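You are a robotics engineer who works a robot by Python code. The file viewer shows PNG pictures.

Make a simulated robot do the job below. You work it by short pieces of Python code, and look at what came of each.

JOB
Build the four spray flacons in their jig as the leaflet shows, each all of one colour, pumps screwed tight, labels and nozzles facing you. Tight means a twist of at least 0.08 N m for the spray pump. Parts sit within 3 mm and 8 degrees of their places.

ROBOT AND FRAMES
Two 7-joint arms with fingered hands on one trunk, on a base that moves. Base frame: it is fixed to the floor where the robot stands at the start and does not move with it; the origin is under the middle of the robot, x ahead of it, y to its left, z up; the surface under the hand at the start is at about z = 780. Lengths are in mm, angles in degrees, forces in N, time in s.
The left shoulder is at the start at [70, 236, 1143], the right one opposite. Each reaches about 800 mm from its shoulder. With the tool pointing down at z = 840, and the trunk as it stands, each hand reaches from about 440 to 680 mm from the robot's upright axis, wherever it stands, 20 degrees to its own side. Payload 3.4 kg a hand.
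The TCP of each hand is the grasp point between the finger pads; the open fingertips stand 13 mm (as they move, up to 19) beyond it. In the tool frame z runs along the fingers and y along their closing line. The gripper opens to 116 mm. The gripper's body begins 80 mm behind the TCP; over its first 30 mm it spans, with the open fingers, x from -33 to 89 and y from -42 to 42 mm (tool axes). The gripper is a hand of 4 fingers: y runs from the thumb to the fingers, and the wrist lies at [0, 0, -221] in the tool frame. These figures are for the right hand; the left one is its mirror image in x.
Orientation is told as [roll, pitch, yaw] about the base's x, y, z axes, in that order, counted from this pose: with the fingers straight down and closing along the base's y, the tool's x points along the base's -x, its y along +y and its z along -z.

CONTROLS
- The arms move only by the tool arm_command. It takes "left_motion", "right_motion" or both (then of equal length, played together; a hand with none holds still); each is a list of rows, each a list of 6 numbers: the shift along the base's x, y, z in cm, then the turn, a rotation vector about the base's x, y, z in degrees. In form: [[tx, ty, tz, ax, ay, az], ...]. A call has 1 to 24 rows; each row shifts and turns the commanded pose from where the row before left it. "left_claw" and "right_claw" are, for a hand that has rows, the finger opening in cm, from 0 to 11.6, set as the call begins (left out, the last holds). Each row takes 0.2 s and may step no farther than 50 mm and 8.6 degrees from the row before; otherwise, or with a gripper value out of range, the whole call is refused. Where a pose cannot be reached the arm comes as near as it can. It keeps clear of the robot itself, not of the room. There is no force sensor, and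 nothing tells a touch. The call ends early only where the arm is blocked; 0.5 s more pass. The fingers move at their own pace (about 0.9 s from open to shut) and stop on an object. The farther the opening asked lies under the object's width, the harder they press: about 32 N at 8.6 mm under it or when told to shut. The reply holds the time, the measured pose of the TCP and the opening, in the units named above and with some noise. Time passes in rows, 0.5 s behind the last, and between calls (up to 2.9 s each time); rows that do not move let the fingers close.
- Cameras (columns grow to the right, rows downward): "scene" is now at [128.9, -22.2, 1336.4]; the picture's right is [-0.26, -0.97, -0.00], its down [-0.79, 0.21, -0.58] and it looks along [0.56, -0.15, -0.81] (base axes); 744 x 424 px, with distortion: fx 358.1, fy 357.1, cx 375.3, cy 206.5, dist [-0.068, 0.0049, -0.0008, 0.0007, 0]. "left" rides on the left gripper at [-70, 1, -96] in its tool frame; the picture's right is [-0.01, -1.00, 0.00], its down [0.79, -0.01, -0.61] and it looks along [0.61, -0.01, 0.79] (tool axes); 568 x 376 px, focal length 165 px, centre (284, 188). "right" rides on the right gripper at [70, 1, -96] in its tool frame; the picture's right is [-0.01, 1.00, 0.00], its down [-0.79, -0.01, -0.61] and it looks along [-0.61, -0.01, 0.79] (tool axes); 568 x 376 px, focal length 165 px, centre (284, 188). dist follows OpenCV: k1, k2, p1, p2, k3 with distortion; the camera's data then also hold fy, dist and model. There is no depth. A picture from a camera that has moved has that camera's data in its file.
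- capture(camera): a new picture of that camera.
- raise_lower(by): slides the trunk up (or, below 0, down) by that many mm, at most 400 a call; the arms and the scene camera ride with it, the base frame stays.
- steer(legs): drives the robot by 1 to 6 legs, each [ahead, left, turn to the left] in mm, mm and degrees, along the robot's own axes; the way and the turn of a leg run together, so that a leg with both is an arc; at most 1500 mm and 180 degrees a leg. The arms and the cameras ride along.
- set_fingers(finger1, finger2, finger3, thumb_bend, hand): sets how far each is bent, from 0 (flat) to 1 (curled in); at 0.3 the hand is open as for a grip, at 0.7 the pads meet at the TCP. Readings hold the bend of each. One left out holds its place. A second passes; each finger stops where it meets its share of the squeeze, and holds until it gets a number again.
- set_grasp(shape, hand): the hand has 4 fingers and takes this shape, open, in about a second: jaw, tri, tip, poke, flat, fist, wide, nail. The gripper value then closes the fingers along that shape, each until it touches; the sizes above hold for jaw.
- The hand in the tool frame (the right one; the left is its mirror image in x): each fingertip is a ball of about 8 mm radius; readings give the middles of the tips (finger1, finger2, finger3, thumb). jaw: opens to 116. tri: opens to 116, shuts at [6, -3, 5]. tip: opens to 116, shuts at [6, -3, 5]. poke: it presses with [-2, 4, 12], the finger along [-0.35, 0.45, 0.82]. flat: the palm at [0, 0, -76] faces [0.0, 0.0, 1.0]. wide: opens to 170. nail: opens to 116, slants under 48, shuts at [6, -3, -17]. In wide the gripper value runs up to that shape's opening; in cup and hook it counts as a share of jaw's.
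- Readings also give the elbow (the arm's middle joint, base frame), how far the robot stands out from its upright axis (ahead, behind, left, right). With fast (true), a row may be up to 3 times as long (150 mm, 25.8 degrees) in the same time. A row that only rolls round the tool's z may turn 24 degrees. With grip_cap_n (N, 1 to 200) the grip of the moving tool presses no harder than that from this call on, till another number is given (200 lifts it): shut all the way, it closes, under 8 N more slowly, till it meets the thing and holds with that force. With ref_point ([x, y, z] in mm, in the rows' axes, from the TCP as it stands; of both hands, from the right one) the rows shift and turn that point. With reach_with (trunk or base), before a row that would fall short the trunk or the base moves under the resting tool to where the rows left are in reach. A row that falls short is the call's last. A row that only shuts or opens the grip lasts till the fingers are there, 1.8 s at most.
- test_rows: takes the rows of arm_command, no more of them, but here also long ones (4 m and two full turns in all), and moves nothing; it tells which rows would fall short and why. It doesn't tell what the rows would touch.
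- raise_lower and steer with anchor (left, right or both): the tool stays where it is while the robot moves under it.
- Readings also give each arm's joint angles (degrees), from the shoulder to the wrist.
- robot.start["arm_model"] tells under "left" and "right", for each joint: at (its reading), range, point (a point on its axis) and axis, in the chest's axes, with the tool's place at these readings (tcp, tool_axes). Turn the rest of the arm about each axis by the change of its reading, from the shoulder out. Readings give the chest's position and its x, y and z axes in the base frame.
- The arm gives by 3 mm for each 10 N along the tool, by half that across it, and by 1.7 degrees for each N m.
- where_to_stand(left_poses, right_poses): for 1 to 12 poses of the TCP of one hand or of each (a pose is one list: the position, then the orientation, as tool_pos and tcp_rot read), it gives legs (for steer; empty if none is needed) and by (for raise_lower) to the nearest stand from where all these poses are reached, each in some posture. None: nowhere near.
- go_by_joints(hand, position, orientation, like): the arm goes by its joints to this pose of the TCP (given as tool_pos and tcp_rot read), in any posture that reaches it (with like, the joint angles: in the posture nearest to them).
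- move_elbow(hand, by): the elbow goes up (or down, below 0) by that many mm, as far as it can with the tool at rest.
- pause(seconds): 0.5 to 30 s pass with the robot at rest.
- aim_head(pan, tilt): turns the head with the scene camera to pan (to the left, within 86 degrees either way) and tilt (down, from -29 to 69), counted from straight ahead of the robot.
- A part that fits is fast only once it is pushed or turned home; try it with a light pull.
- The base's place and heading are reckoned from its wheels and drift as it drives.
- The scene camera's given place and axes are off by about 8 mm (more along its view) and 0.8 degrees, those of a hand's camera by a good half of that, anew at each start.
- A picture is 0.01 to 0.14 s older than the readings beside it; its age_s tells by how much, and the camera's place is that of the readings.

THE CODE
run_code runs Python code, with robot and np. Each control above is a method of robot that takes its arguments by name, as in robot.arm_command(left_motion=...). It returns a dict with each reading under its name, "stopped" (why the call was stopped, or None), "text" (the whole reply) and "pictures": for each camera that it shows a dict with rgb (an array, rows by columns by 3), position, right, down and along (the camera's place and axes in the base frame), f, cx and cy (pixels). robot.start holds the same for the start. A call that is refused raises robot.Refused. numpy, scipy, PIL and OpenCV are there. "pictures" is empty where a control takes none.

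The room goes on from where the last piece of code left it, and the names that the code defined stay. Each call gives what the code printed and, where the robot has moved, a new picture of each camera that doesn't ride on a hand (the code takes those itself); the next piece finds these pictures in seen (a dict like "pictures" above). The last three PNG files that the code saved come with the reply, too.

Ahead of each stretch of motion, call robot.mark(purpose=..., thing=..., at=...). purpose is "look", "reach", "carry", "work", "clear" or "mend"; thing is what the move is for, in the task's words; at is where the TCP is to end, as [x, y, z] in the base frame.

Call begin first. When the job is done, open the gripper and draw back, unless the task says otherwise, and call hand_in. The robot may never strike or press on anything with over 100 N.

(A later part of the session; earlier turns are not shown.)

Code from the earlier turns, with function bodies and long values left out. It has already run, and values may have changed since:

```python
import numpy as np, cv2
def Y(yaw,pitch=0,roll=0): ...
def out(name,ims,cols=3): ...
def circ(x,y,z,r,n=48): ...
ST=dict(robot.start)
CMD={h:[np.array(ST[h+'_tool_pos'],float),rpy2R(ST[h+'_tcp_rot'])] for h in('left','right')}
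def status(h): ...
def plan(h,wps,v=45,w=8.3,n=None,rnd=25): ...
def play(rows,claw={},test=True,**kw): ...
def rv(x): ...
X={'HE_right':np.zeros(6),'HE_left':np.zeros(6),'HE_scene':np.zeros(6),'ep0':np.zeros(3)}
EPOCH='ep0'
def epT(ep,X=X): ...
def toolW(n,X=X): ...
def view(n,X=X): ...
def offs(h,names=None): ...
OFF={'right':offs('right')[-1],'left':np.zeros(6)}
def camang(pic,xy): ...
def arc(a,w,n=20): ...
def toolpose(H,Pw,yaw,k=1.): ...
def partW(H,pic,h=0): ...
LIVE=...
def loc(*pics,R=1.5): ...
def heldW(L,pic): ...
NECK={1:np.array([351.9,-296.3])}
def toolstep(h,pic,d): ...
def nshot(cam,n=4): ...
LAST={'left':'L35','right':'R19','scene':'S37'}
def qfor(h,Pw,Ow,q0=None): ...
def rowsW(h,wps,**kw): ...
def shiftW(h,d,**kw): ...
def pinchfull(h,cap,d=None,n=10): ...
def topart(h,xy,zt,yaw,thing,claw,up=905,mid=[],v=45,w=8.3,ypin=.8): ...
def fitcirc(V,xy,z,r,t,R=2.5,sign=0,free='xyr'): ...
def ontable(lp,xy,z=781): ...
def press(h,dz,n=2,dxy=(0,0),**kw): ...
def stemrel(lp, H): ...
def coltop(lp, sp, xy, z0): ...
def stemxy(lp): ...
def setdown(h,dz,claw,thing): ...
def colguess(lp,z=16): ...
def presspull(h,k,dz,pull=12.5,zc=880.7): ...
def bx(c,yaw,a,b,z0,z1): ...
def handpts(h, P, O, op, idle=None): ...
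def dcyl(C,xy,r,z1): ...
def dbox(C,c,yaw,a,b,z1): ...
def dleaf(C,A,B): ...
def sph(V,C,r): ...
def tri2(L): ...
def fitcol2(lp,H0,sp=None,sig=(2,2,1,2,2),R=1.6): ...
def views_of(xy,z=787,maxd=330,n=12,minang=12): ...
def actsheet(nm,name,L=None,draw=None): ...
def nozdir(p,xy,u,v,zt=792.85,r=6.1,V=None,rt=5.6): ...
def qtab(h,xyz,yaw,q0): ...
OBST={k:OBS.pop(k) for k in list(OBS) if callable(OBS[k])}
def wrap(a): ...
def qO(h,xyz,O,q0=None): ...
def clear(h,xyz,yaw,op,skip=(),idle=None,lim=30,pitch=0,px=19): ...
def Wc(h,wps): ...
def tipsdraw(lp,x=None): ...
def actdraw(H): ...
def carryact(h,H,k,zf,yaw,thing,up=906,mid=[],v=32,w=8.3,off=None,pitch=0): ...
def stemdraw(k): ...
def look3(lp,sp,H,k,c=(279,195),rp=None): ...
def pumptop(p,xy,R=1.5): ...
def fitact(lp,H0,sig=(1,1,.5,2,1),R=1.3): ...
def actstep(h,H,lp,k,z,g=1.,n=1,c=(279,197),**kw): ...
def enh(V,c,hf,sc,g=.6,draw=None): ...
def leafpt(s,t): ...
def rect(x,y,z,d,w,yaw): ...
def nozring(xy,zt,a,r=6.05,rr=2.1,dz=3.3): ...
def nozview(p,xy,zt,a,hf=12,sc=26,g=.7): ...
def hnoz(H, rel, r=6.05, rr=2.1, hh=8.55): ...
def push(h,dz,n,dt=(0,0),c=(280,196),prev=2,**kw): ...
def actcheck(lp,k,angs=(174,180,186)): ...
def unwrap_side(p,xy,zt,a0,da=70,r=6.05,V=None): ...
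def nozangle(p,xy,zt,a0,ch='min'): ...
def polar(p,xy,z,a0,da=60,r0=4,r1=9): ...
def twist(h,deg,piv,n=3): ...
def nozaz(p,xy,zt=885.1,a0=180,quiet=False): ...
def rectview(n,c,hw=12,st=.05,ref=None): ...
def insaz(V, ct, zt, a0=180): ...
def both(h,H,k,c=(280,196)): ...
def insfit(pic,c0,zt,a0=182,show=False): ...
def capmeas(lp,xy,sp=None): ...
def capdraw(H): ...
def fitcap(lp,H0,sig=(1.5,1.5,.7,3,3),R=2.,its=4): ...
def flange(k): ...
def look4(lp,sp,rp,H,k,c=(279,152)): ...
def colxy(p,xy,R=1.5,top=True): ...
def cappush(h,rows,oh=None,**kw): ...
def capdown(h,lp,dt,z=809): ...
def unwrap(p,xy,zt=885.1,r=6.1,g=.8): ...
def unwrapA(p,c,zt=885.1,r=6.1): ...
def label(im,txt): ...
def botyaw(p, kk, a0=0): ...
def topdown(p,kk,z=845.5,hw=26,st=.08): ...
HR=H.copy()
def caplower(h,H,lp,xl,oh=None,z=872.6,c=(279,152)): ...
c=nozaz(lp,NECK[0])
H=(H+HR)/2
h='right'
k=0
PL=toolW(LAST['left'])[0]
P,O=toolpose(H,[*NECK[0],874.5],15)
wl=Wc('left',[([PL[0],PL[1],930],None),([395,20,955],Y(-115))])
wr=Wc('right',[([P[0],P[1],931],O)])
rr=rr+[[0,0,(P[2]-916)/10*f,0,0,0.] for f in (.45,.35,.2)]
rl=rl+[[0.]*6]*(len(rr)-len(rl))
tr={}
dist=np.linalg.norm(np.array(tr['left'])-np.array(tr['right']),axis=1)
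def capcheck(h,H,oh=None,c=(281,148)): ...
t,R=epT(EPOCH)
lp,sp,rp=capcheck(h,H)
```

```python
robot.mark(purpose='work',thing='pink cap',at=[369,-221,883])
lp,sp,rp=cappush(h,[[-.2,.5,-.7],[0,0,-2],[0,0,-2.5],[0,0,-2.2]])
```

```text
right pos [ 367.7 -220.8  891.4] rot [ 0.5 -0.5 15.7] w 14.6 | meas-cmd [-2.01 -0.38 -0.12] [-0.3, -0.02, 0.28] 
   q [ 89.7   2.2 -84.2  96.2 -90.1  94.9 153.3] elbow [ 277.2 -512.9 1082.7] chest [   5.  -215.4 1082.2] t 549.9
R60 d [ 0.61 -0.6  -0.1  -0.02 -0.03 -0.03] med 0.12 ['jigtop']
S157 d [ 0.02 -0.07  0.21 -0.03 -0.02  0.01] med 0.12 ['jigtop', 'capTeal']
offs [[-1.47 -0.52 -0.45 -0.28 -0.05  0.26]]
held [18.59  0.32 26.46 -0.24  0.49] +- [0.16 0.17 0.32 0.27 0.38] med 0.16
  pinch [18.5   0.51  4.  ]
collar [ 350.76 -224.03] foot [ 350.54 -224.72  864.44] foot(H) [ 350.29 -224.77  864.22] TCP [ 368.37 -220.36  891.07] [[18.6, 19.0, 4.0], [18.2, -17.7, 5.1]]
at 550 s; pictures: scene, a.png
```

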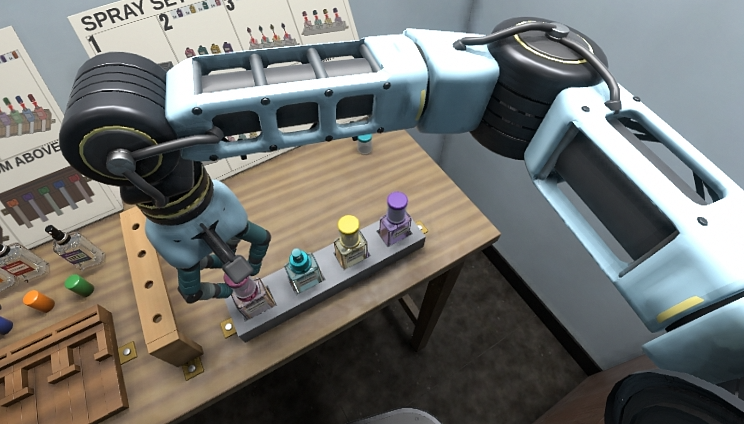

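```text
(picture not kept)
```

```python
lp,sp,rp=cappush(h,[[.3,.2,-2.5],[0,0,-3],[0,0,-3],[0,0,-2.3],[0,0,-2],[0,0,-1.7],[0,0,-1.3]],grip_cap_n=26)
l0,s0=lp,sp
out('a.png',[enh(view(sp),(*NECK[k],865),26,12,.7,draw=flange(k)[:2]),enh(view(sp),(*NECK[k],865),26,12,.7),enh(view(lp),(281,148),39,8,.7)])
```

```text
right pos [ 369.1 -221.6  881.7] rot [ 0.8 -0.3 15.8] w 15.5 | meas-cmd [-0.91 -1.38  5.98] [-0.06, 0.25, 0.38] 
   q [ 88.8   2.  -85.1  95.4 -90.7  94.1 152.6] elbow [ 276.6 -515.8 1081.3] chest [   3.5 -215.4 1081.3] t 551.9
R61 d [-0.62 -0.31  0.17 -0.03  0.01 -0.08] med 0.18 ['jigtop']
S158 d [-0.04 -0.11  0.27 -0.04 -0.03  0.02] med 0.13 ['jigtop', 'capTeal']
offs [[-1.15  0.33  5.99 -0.09  0.27  0.31]]
held [18.24  0.39 25.84 -0.63  0.32] +- [0.17 0.17 0.4  0.29 0.38] med 0.3
  pinch [18.01  0.51  4.  ]
collar [ 350.44 -224.01] foot [ 351.34 -223.45  855.78] foot(H) [ 350.77 -223.65  854.94] TCP [ 369.   -219.32  881.71] [[18.6, 18.2, 4.1], [18.2, -17.1, 3.4]]
at 552 s; pictures: scene, a.png
```

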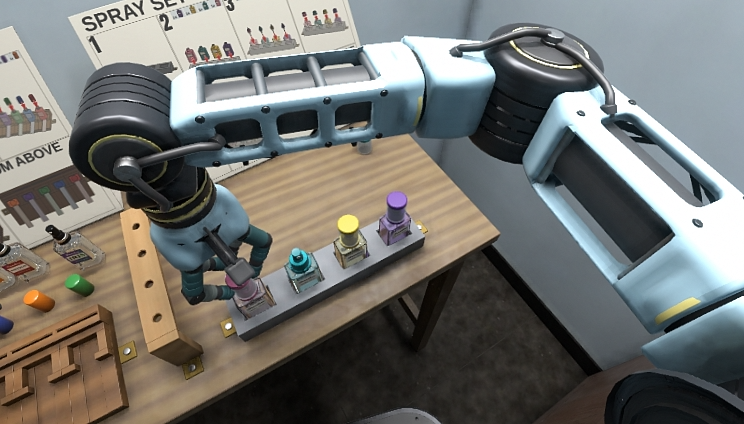

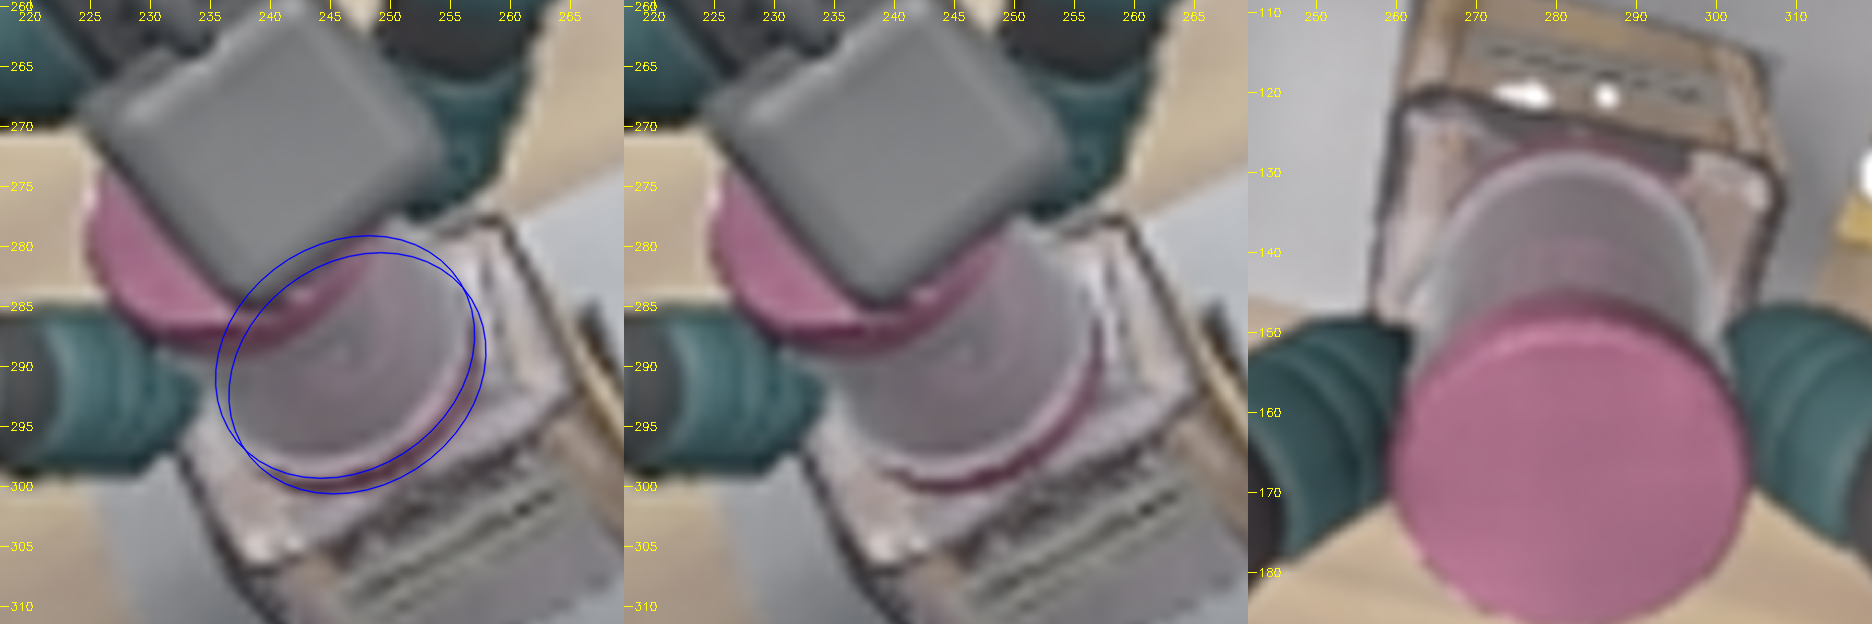

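```python
lp,sp,rp=cappush(h,[[0,0,2.9]]*4)
out('a.png',[enh(view(sp),(*NECK[k],865),26,12,.7,draw=flange(k)[:2]),enh(view(l0),(281,148),39,8,.7),enh(view(lp),(281,148),39,8,.7)])
```

```text
right pos [ 369.8 -220.6  886.1] rot [ 0.6 -0.6 15.7] w 15.4 | meas-cmd [-0.21 -0.38 -1.22] [-0.17, -0.09, 0.28] 
   q [ 89.4   1.9 -84.7  95.7 -90.5  94.5 153.1] elbow [ 274.2 -515.1 1079.3] chest [   5.  -215.  1081.2] t 553.3
R62 d [-0.3  -0.11  0.07 -0.01  0.01 -0.03] med 0.12 ['jigtop']
S159 d [-0.15 -0.    0.3  -0.03 -0.04  0.01] med 0.12 ['jigtop', 'capTeal']
offs [[ 0.03  0.14 -1.08 -0.12 -0.07  0.19]]
held [19.18  0.22 25.66 -1.52  1.19] +- [0.16 0.17 0.34 0.29 0.37] med 0.18
  pinch [18.6   0.67  4.01]
collar [ 350.54 -225.24] foot [ 351.8  -224.03  860.38] foot(H) [ 352.09 -223.82  859.37] TCP [ 370.17 -219.51  886.24] [[18.6, 18.2, 4.1], [18.2, -17.1, 3.4]]
at 553 s; pictures: scene, a.png
```

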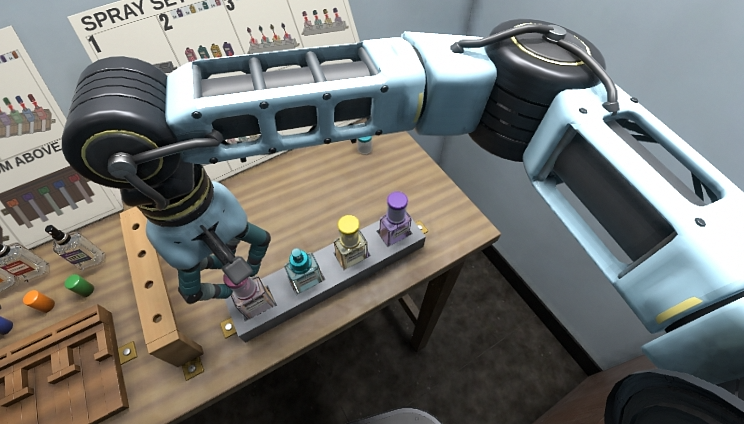

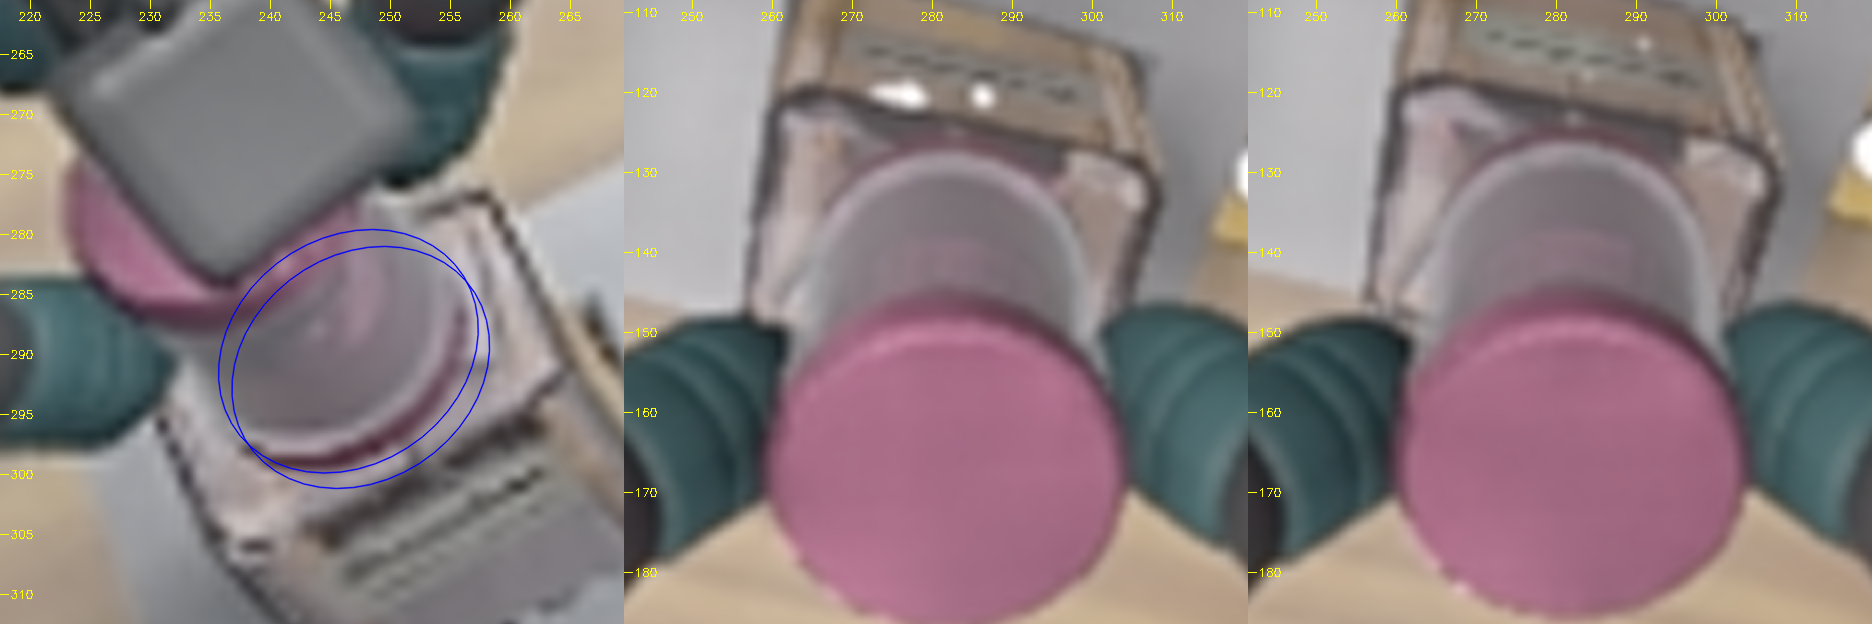

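```python
t,R=epT(EPOCH)
play({h:[[float(x) for x in np.r_[R.T@np.array([-.5,-.4,-2.6])/10,0,0,0]]]*2},{})
robot.mark(purpose='clear',thing='pink cap',at=[369,-221,922])
play({h:[[0.]*6]*2},{h:38});status(h)
lp=nshot(h,8);loc(lp);lt=lp
OFF[h]=np.array([.2,-.4,.2,0,-.1,0]);k=1
topart(h,X['capTeal'],826,15,'teal cap',None,up=922,v=42,ypin=.1)
lp=nshot(h);sp=nshot('scene');loc(lp,sp);print(offs(h,[lp]),toolW(lp)[0])
c,cb=capmeas(lp,X['capTeal'])
out('b.png',[unwrap(lt,NECK[1]),unwrap(sp,NECK[1]),enh(view(sp),(*NECK[0],870),30,10,.8,draw=flange(0)[:2]+[circ(*NECK[0],891.5,13.2)])])
```

```text
right pos [ 367.5 -221.1  881.9] rot [ 0.6 -0.6 15.7] w 37.4 | meas-cmd [-1.51 -0.07 -0.22] [-0.17, -0.09, 0.28] 
   q [ 89.    2.2 -85.2  96.3 -90.9  94.  153.3] elbow [ 276.1 -517.2 1079.4] chest [   5.  -215.  1081.2] t 555.6
R63 d [-0.03  0.06  0.    0.01  0.   -0.02] med 0.08 ['jigtop']
right pos [ 570.4 -497.   825.9] rot [ 0.1  0.1 15.3] w 37.4 | meas-cmd [-0.23 -1.34  0.1 ] [0.07, 0.02, 0.08] 
   q [ 85.3   9.8 -86.4  40.3 -95.1  88.3  90.2] elbow [ 267.5 -549.7 1062.3] chest [   5.1 -214.6 1081. ] t 558.7
R64 d [-0.08 -0.52 -0.18 -0.    0.    0.01] med 0.36 ['capTeal']
S160 d [-0.2  -0.04  0.26 -0.05 -0.04  0.02] med 0.10 ['jigtop', 'capTeal']
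[[-0.03 -1.45  0.32  0.    0.04  0.06]] [ 569.68 -497.3   826.12]
top [ 551.49 -500.57  816.55   13.37] 0.2 [18.36  1.55 21.66  0.14  0.04]
foot [ 551.61 -500.51  781.     13.2 ] 0.2 [18.23  1.58 21.66  0.14  0.04]
at 559 s; pictures: scene, a.png, b.png
```

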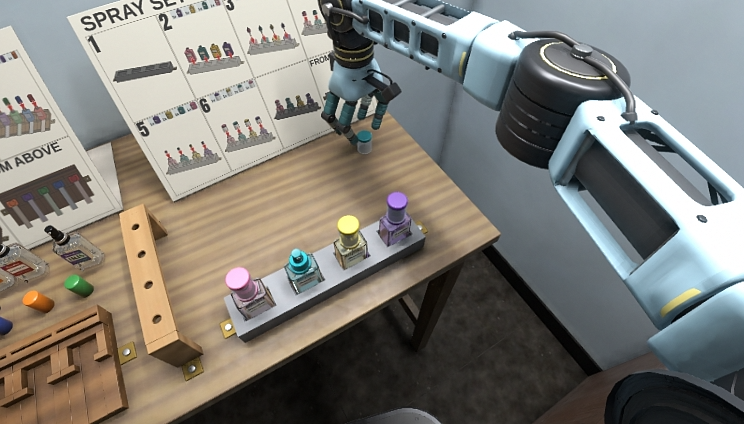

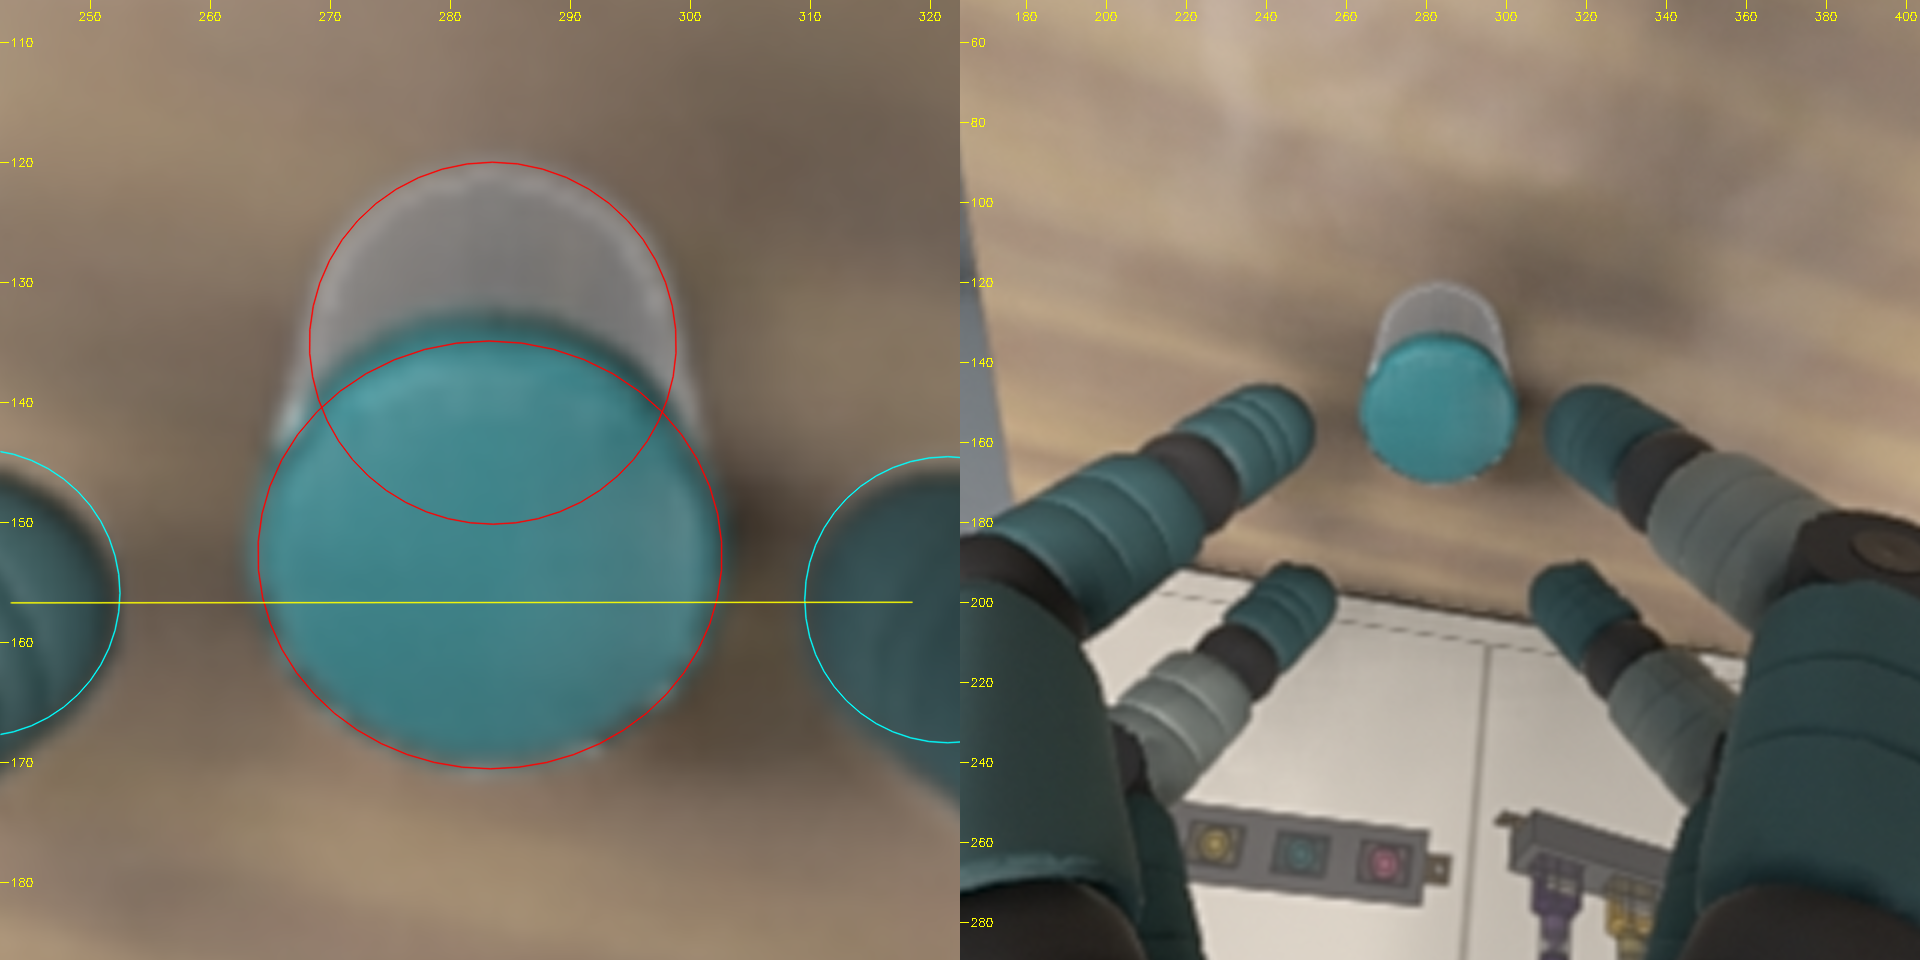

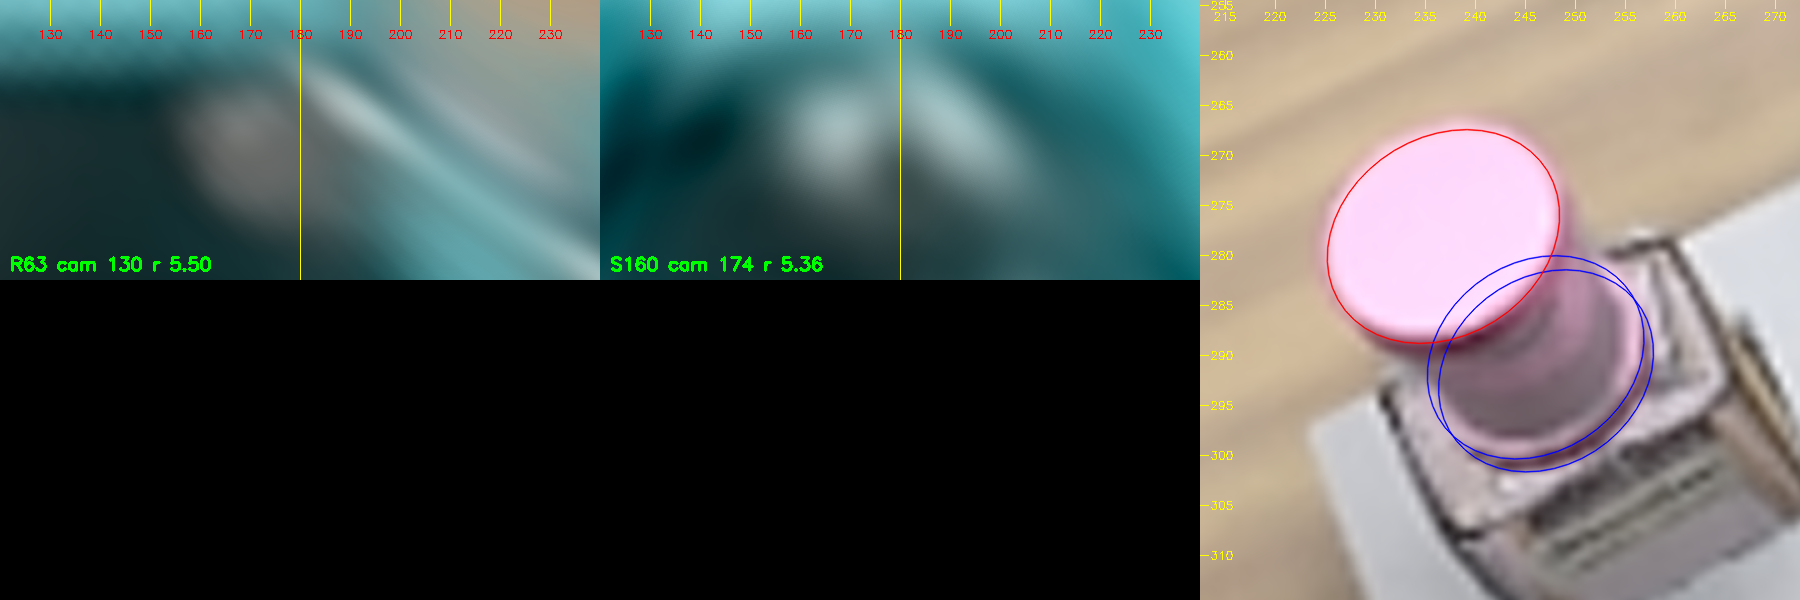

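```python
lp=capdown(h,lp,(-.35,1.2));c,cb=capmeas(lp,X['capTeal'])
```

```text
right pos [ 569.5 -495.3  808.6] rot [ 0.1  0.1 15.3] w 37.4 | meas-cmd [-1.15 -0.89 -0.08] [0.07, 0.02, 0.08] 
   q [ 83.8   9.3 -86.9  39.8 -95.6  86.6  90.2] elbow [ 265.7 -549.2 1054.5] chest [   5.1 -214.6 1081. ] t 559.8
R65 d [ 0.67 -0.83  0.42  0.    0.01  0.01] med 0.23 ['capTeal']
[[-0.2  -0.61  0.2   0.03  0.05  0.08]] [ 569.54 -495.21  808.88] [[18.6, 27.2, 5.4], [-19.2, 26.9, 5.2], [-18.4, -27.2, 3.8], [19.3, -27.0, 4.9]]
top [ 551.39 -500.64  816.55   13.24] 0.27 [18.93 -0.52  4.42  0.13  0.07]
foot [ 551.96 -500.26  781.     13.2 ] 0.28 [18.28 -0.31  4.42  0.13  0.07]
at 560 s; pictures: scene, a.png
```

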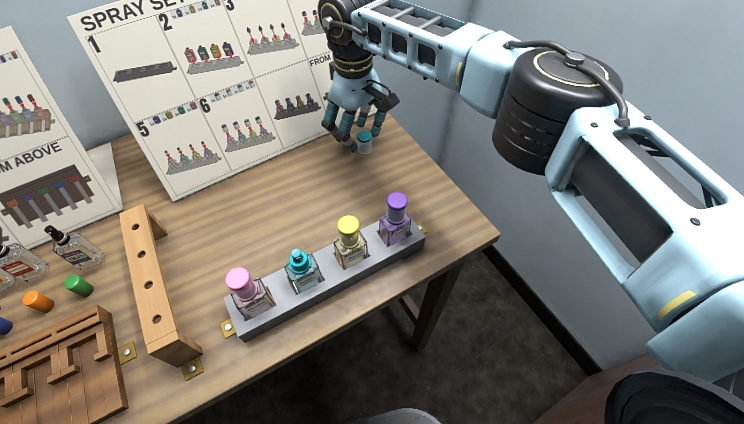

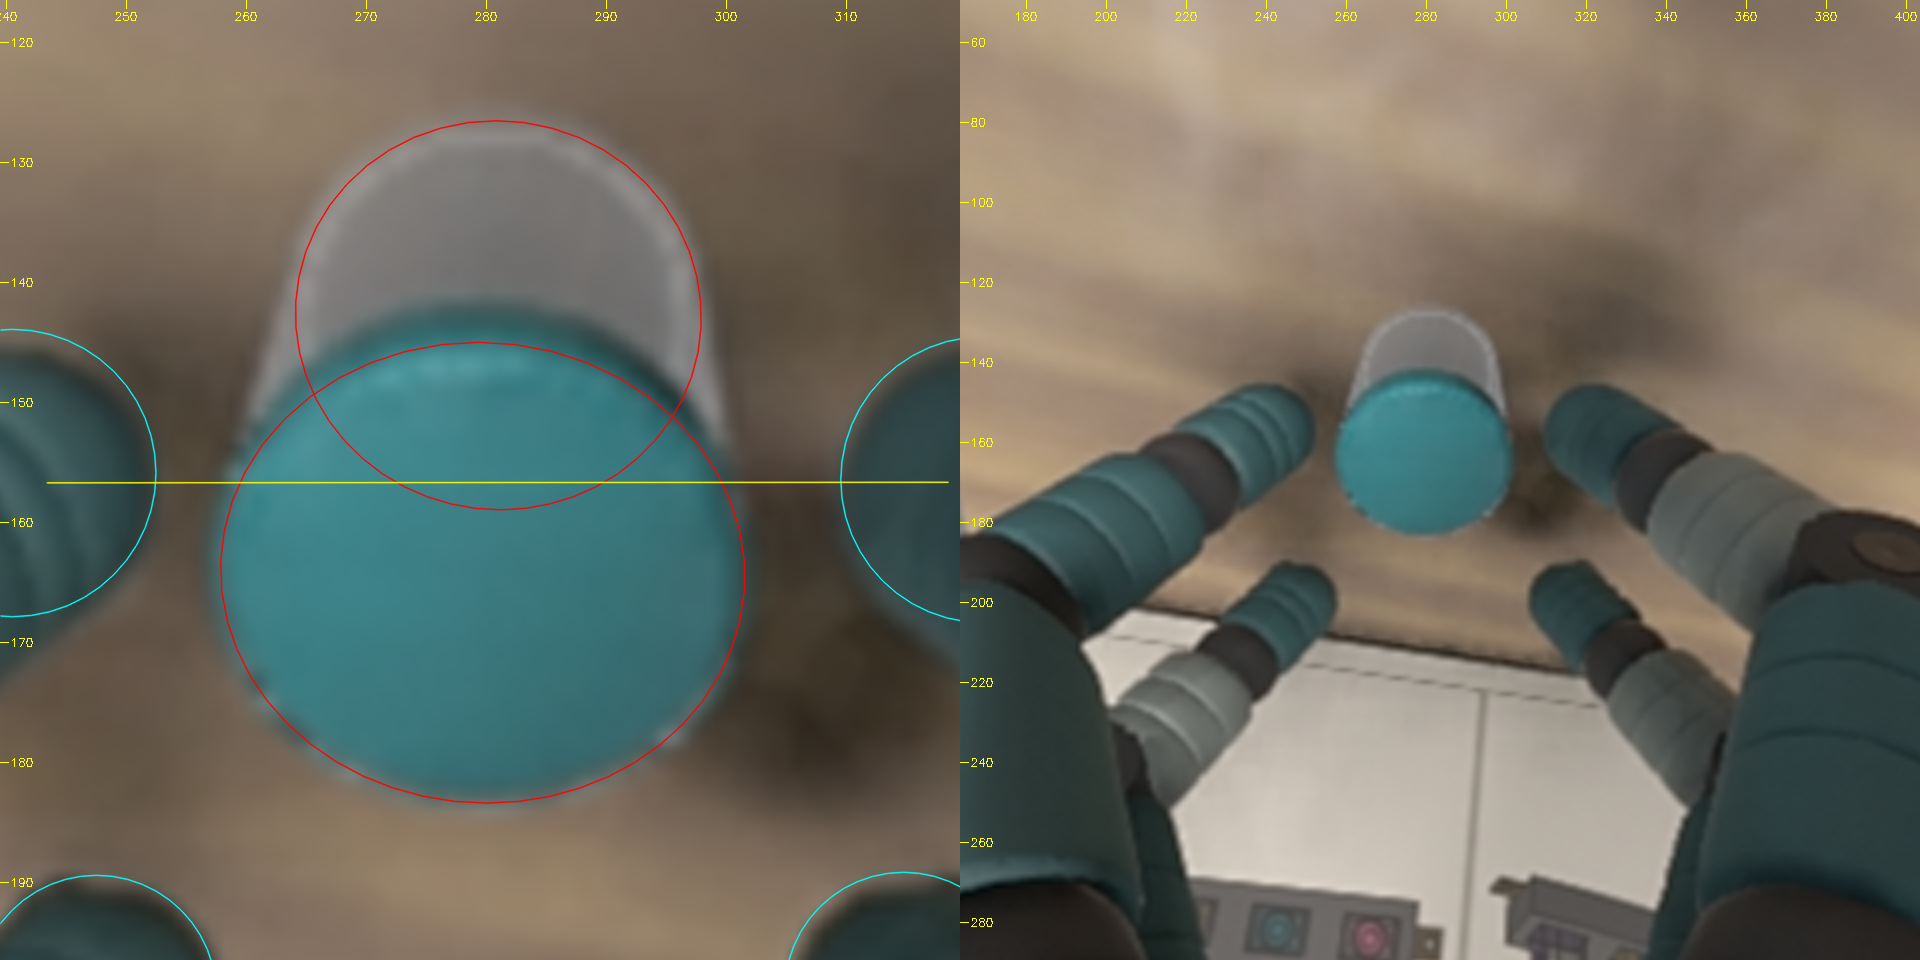

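```python
H0=ontable(lp,c,781);print(H0)
LIVE.remove('capTeal');OBST.pop('capTeal',None)
pinchfull(h,18,toolstep(h,lp,[0,-.6,0]),n=11)
robot.mark(purpose='carry',thing='teal cap',at=[370,-292,900])
shiftW(h,[0,0,35],v=14)
lp=nshot(h);H=fitcap(lp,H0+[0,.7,-1,0,.5],R=2.4)
out('a.png',[enh(view(lp),(281,155),40,12,.7,draw=heldW(capdraw(H),lp)),enh(view(lp),(281,155),40,12,.7)])
```

```text
[18.88 -0.55 27.92  0.13  0.07]
right pos [ 569.5 -495.1  808.4] rot [ 0.1  0.  15.3] w 14.1 | meas-cmd [-1.31 -0.11 -0.28] [0.1, -0.07, 0.08] 
   q [ 83.7   9.3 -86.9  39.8 -95.6  86.6  90.2] elbow [ 265.7 -549.2 1054.5] chest [   5.1 -214.6 1080.9] t 563.0
   tips [[18.4, 19.7, 3.3], [-19.2, 3.2, 4.7], [-18.8, -7.1, 3.9], [18.3, -16.1, 2.9]]
right pos [ 569.7 -494.5  843.7] rot [ 0.1  0.  15.3] w 13.9 | meas-cmd [-1.11  0.49  0.02] [0.1, -0.07, 0.08] 
   q [ 87.    9.9 -86.   40.9 -94.6  90.1  90.7] elbow [ 269.2 -550.7 1069.3] chest [   5.1 -214.5 1080.9] t 564.2
held [18.74  1.29 25.99  0.08  1.88] +- [0.16 0.18 0.33 0.27 0.37] med 0.15
  pinch [18.77  2.01  4.01]
at 564 s; pictures: scene, a.png
```

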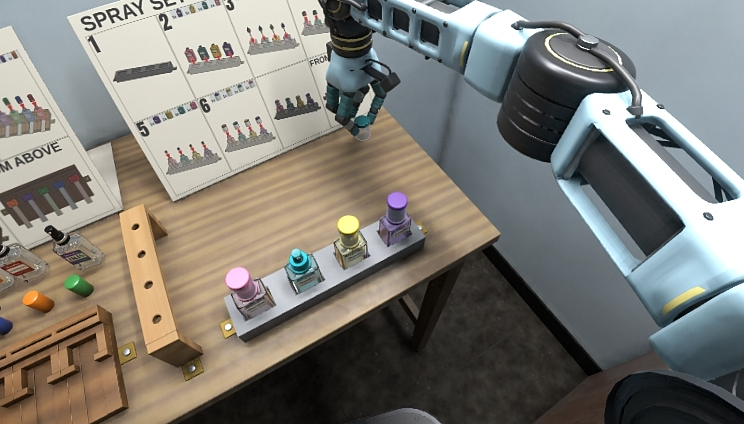

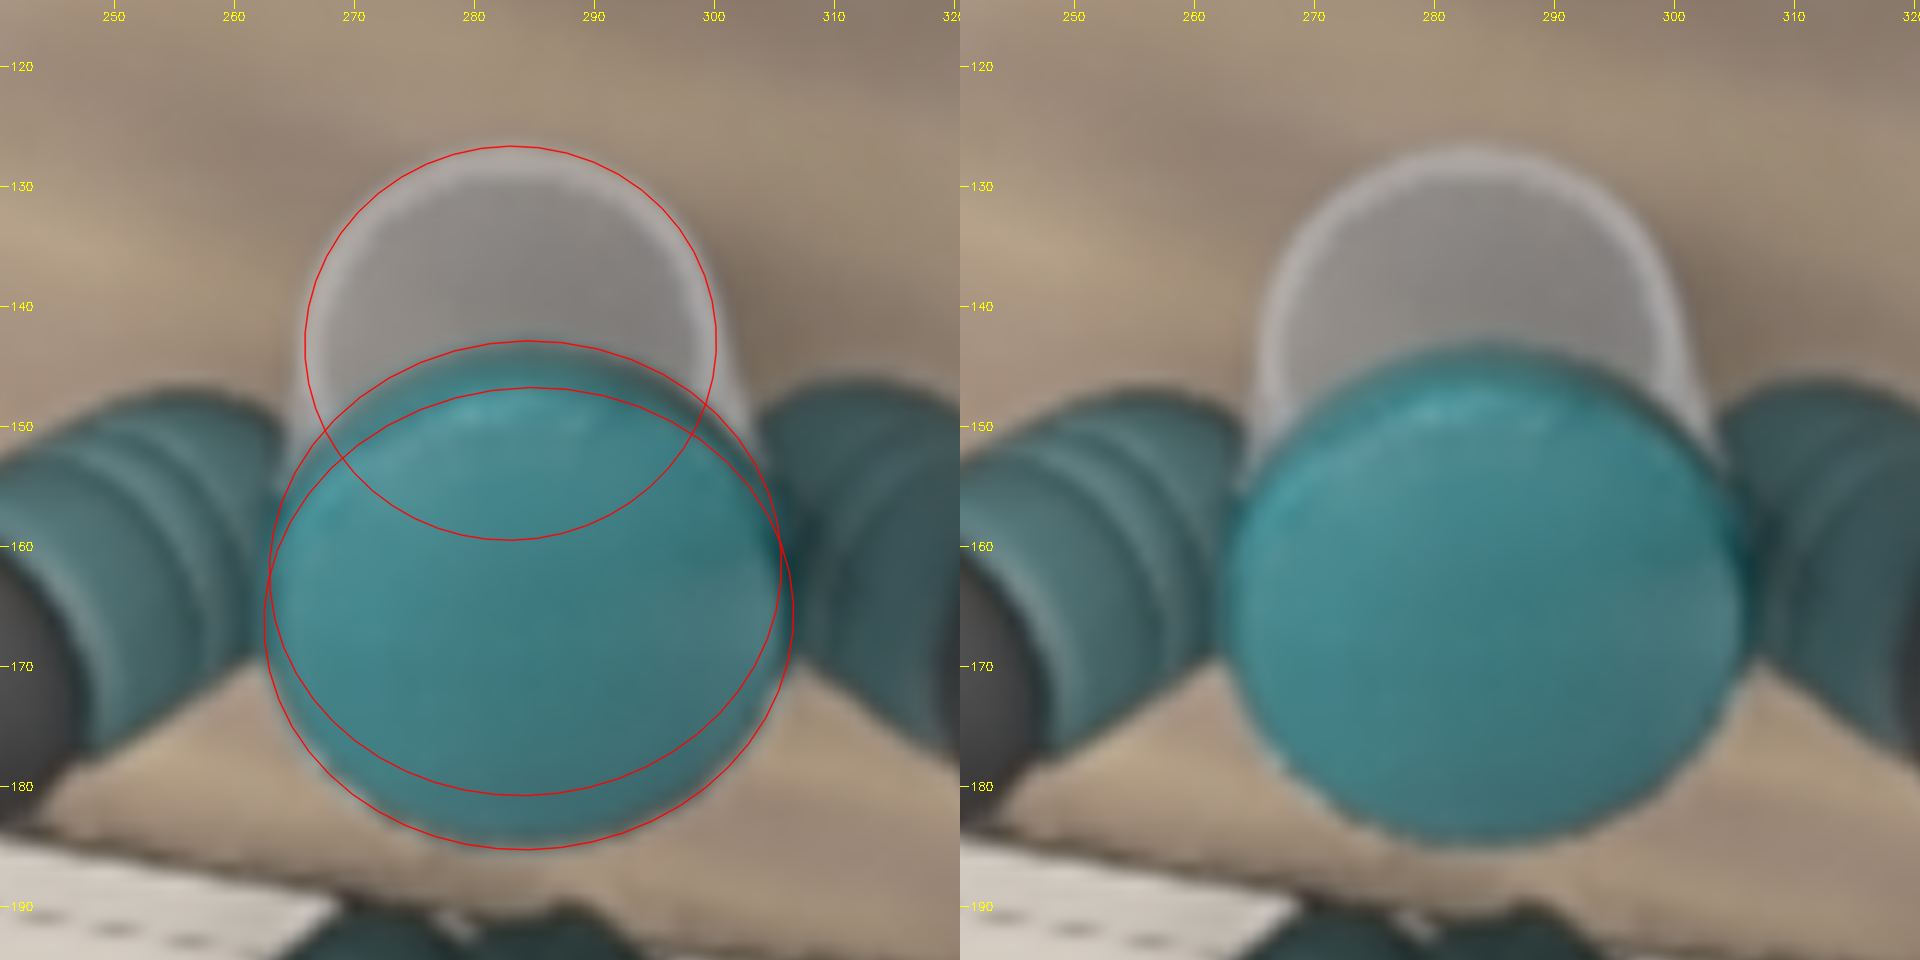

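```python
H=np.array([18.65,1.3,26.4,-.2,1.7]);NECK[1]=np.array([351.5,-296.6])
OFF[h]=np.array([-.4,0,0,-.2,0,.15])
P0=toolW(lp)[0];P,O=toolpose(H,[*NECK[k],874],15)
print(clear(h,P,O,27,px=0,skip=('b1',)))
robot.mark(purpose='carry',thing='teal cap',at=[float(a) for a in P])
rr=rowsW(h,[([P0[0]-40,P0[1]+40,929],None),([P[0],P[1],929],O),([P[0],P[1],916],None)],v=32,rnd=10)
rr=rr+[[0,0,(P[2]-916)/10*f,0,0,0.] for f in (.45,.35,.2)]
play({h:rr},{});status(h)
lp,sp,rp=capcheck(h,H)
```

```text
{'b0': 28, 'b2': 23}
right pos [ 368.4 -294.3  900.4] rot [ 1.8 -0.2 15.1] w 14.0 | meas-cmd [-2.11  0.08 -0.01] [-0.1, 0.03, 0.03] 
   q [ 89.5  16.8 -82.3 105.4 -87.9  95.8 148.6] elbow [ 254.1 -583.4 1083.4] chest [   4.6 -214.3 1081. ] t 567.6
R67 d [ 0.85 -0.68  0.1  -0.07 -0.04  0.01] med 0.14 ['jigtop']
S161 d [ 0.05 -0.1   0.14 -0.02 -0.02  0.01] med 0.09 ['jigtop']
[[-0.19 -0.06 -0.15 -0.24 -0.02  0.02]]
held [18.64  1.32 26.16 -0.16  1.81] +- [0.16 0.18 0.3  0.27 0.38] med 0.14
  pinch [18.58  2.02  4.01]
hand: collar [ 351.84 -296.63] foot [ 351.71 -296.64  873.85] [ 351.71 -296.62  874.09]
S161 collar [ 351.33 -296.66] foot [ 351.53 -296.86  873.85   13.2 ] 0.08
at 568 s; pictures: scene, a.png
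```

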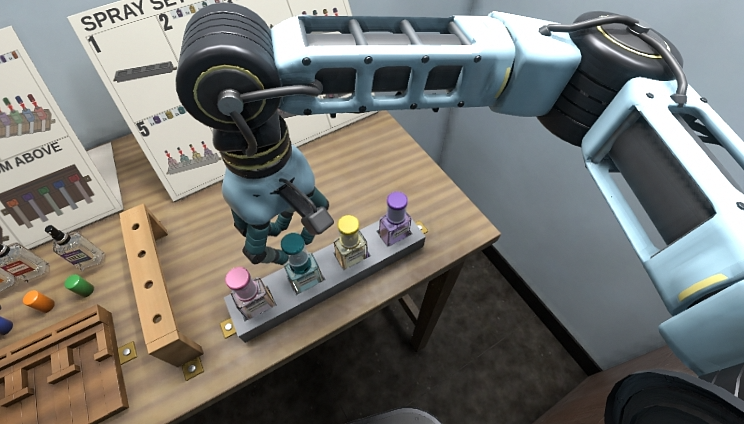

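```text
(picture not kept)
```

```python
robot.mark(purpose='work',thing='teal cap',at=[370,-293,882])
lp,sp,rp=cappush(h,[[0,.1,-2],[0,0,-2.3],[0,0,-2.5],[0,0,-2.2]])
```

```text
right pos [ 370.  -293.9  891.9] rot [ 1.8 -0.2 15.1] w 14.0 | meas-cmd [-0.51  0.38  0.49] [-0.1, 0.03, 0.03] 
   q [ 88.7  16.8 -83.1 105.4 -88.9  95.  148.6] elbow [ 258.5 -583.3 1081.9] chest [   4.6 -214.3 1081. ] t 568.7
R68 d [-0.07 -0.31 -0.06 -0.04  0.01  0.02] med 0.09 ['jigtop']
S162 d [ 0.02 -0.1   0.22 -0.03 -0.02  0.  ] med 0.11 ['jigtop']
offs [[-0.09  0.82  0.66 -0.15 -0.01 -0.  ]]
held [19.15  1.17 26.09 -1.19  2.12] +- [0.16 0.18 0.3  0.27 0.38] med 0.14
  pinch [18.69  1.98  4.02]
collar [ 351.82 -295.91] foot [ 351.37 -295.87  865.95] foot(H) [ 351.81 -295.61  865.65] TCP [ 370.28 -292.89  892.07] [[18.4, 19.7, 3.3], [18.3, -16.1, 2.9]]
at 569 s; pictures: scene, a.png
```

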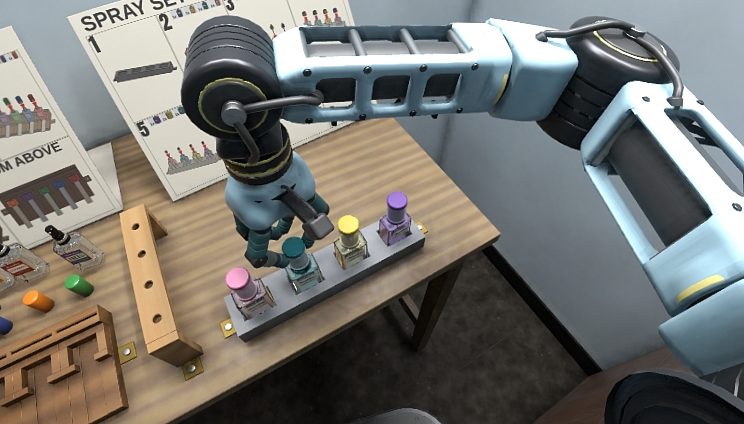

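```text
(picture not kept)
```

```python
lp,sp,rp=cappush(h,[[-.3,-.5,-2.5],[0,0,-3],[0,0,-3],[0,0,-2.5],[0,0,-2],[0,0,-2],[0,0,-1.4]],grip_cap_n=26)
l0,s0=lp,sp
out('a.png',[enh(view(sp),(*NECK[k],865),26,12,.7,draw=flange(k)[:2]),enh(view(sp),(*NECK[k],865),26,12,.7),enh(view(lp),(281,148),39,8,.7)])
```

```text
right pos [ 368.8 -295.5  881.1] rot [ 1.6  0.1 15.1] w 14.3 | meas-cmd [-1.41 -0.72  6.09] [-0.37, 0.26, 0.03] 
   q [ 87.7  17.1 -84.  105.5 -89.9  94.1 148.3] elbow [ 253.7 -582.7 1072.4] chest [   3.8 -216.2 1082.1] t 570.2
R69 d [ 0.44 -0.21 -0.22 -0.02 -0.02  0.02] med 0.07 ['jigtop']
S163 d [ 0.03 -0.13  0.2  -0.03 -0.02 -0.01] med 0.10 ['jigtop']
offs [[-0.51  0.47  6.26 -0.28  0.19 -0.03]]
held [18.36  1.29 24.33  0.16  1.43] +- [0.16 0.17 0.32 0.27 0.37] med 0.14
  pinch [18.42  1.79  4.01]
collar [ 351.64 -297.02] foot [ 351.3  -296.51  856.99] foot(H) [ 351.   -296.51  854.93] TCP [ 369.56 -293.74  881.28] [[19.0, 19.2, 3.8], [18.3, -16.1, 2.9]]
at 570 s; pictures: scene, a.png
```

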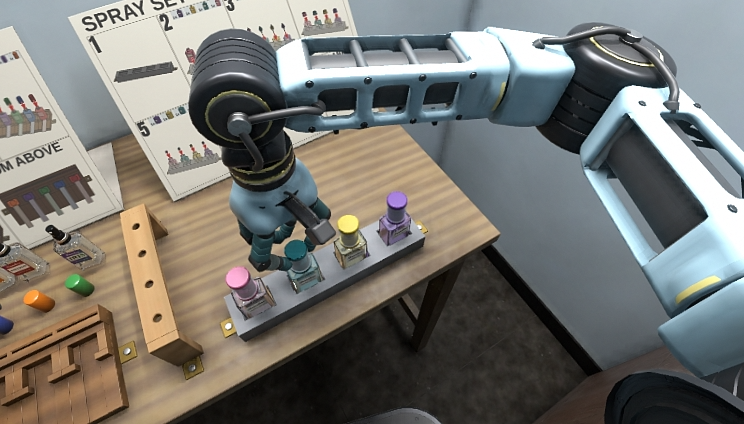

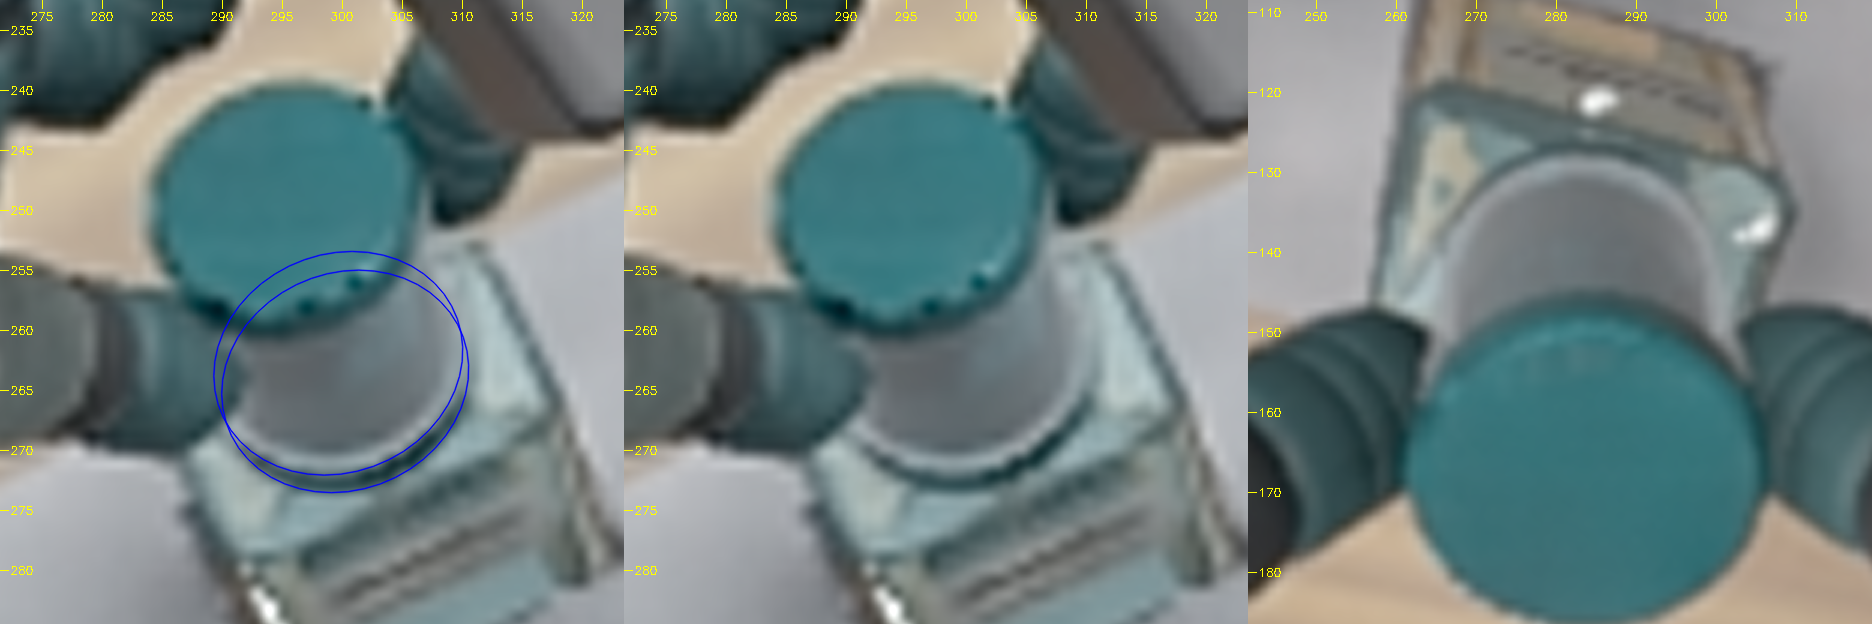

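```python
lp,sp,rp=cappush(h,[[0,0,2.9]]*4)
out('a.png',[enh(view(sp),(*NECK[k],865),26,12,.7,draw=flange(k)[:2]),enh(view(l0),(281,148),39,8,.7),enh(view(lp),(281,148),39,8,.7)])
```

```text
right pos [ 368.8 -294.2  886.5] rot [ 1.8 -0.1 15.1] w 14.2 | meas-cmd [-1.41  0.58 -0.11] [-0.13, 0.12, 0.03] 
   q [ 88.2  17.  -83.5 105.8 -89.5  94.5 148.7] elbow [ 256.6 -582.5 1077. ] chest [   4.1 -215.5 1080.9] t 571.4
R70 d [ 0.17 -0.52 -0.31 -0.04 -0.01 -0.04] med 0.11 ['jigtop']
S164 d [ 0.04 -0.11  0.18 -0.03 -0.02  0.01] med 0.07 ['jigtop']
offs [[-0.57  0.9  -0.38 -0.23  0.03 -0.02]]
held [18.64  1.24 25.76 -0.17  1.14] +- [0.16 0.17 0.32 0.27 0.37] med 0.14
  pinch [18.58  1.67  4.  ]
collar [ 352.3  -296.36] foot [ 351.03 -296.14  860.47] foot(H) [ 351.01 -296.06  859.83] TCP [ 369.49 -293.31  886.24] [[19.0, 19.2, 3.8], [18.3, -16.1, 2.9]]
at 571 s; pictures: scene, a.png
```

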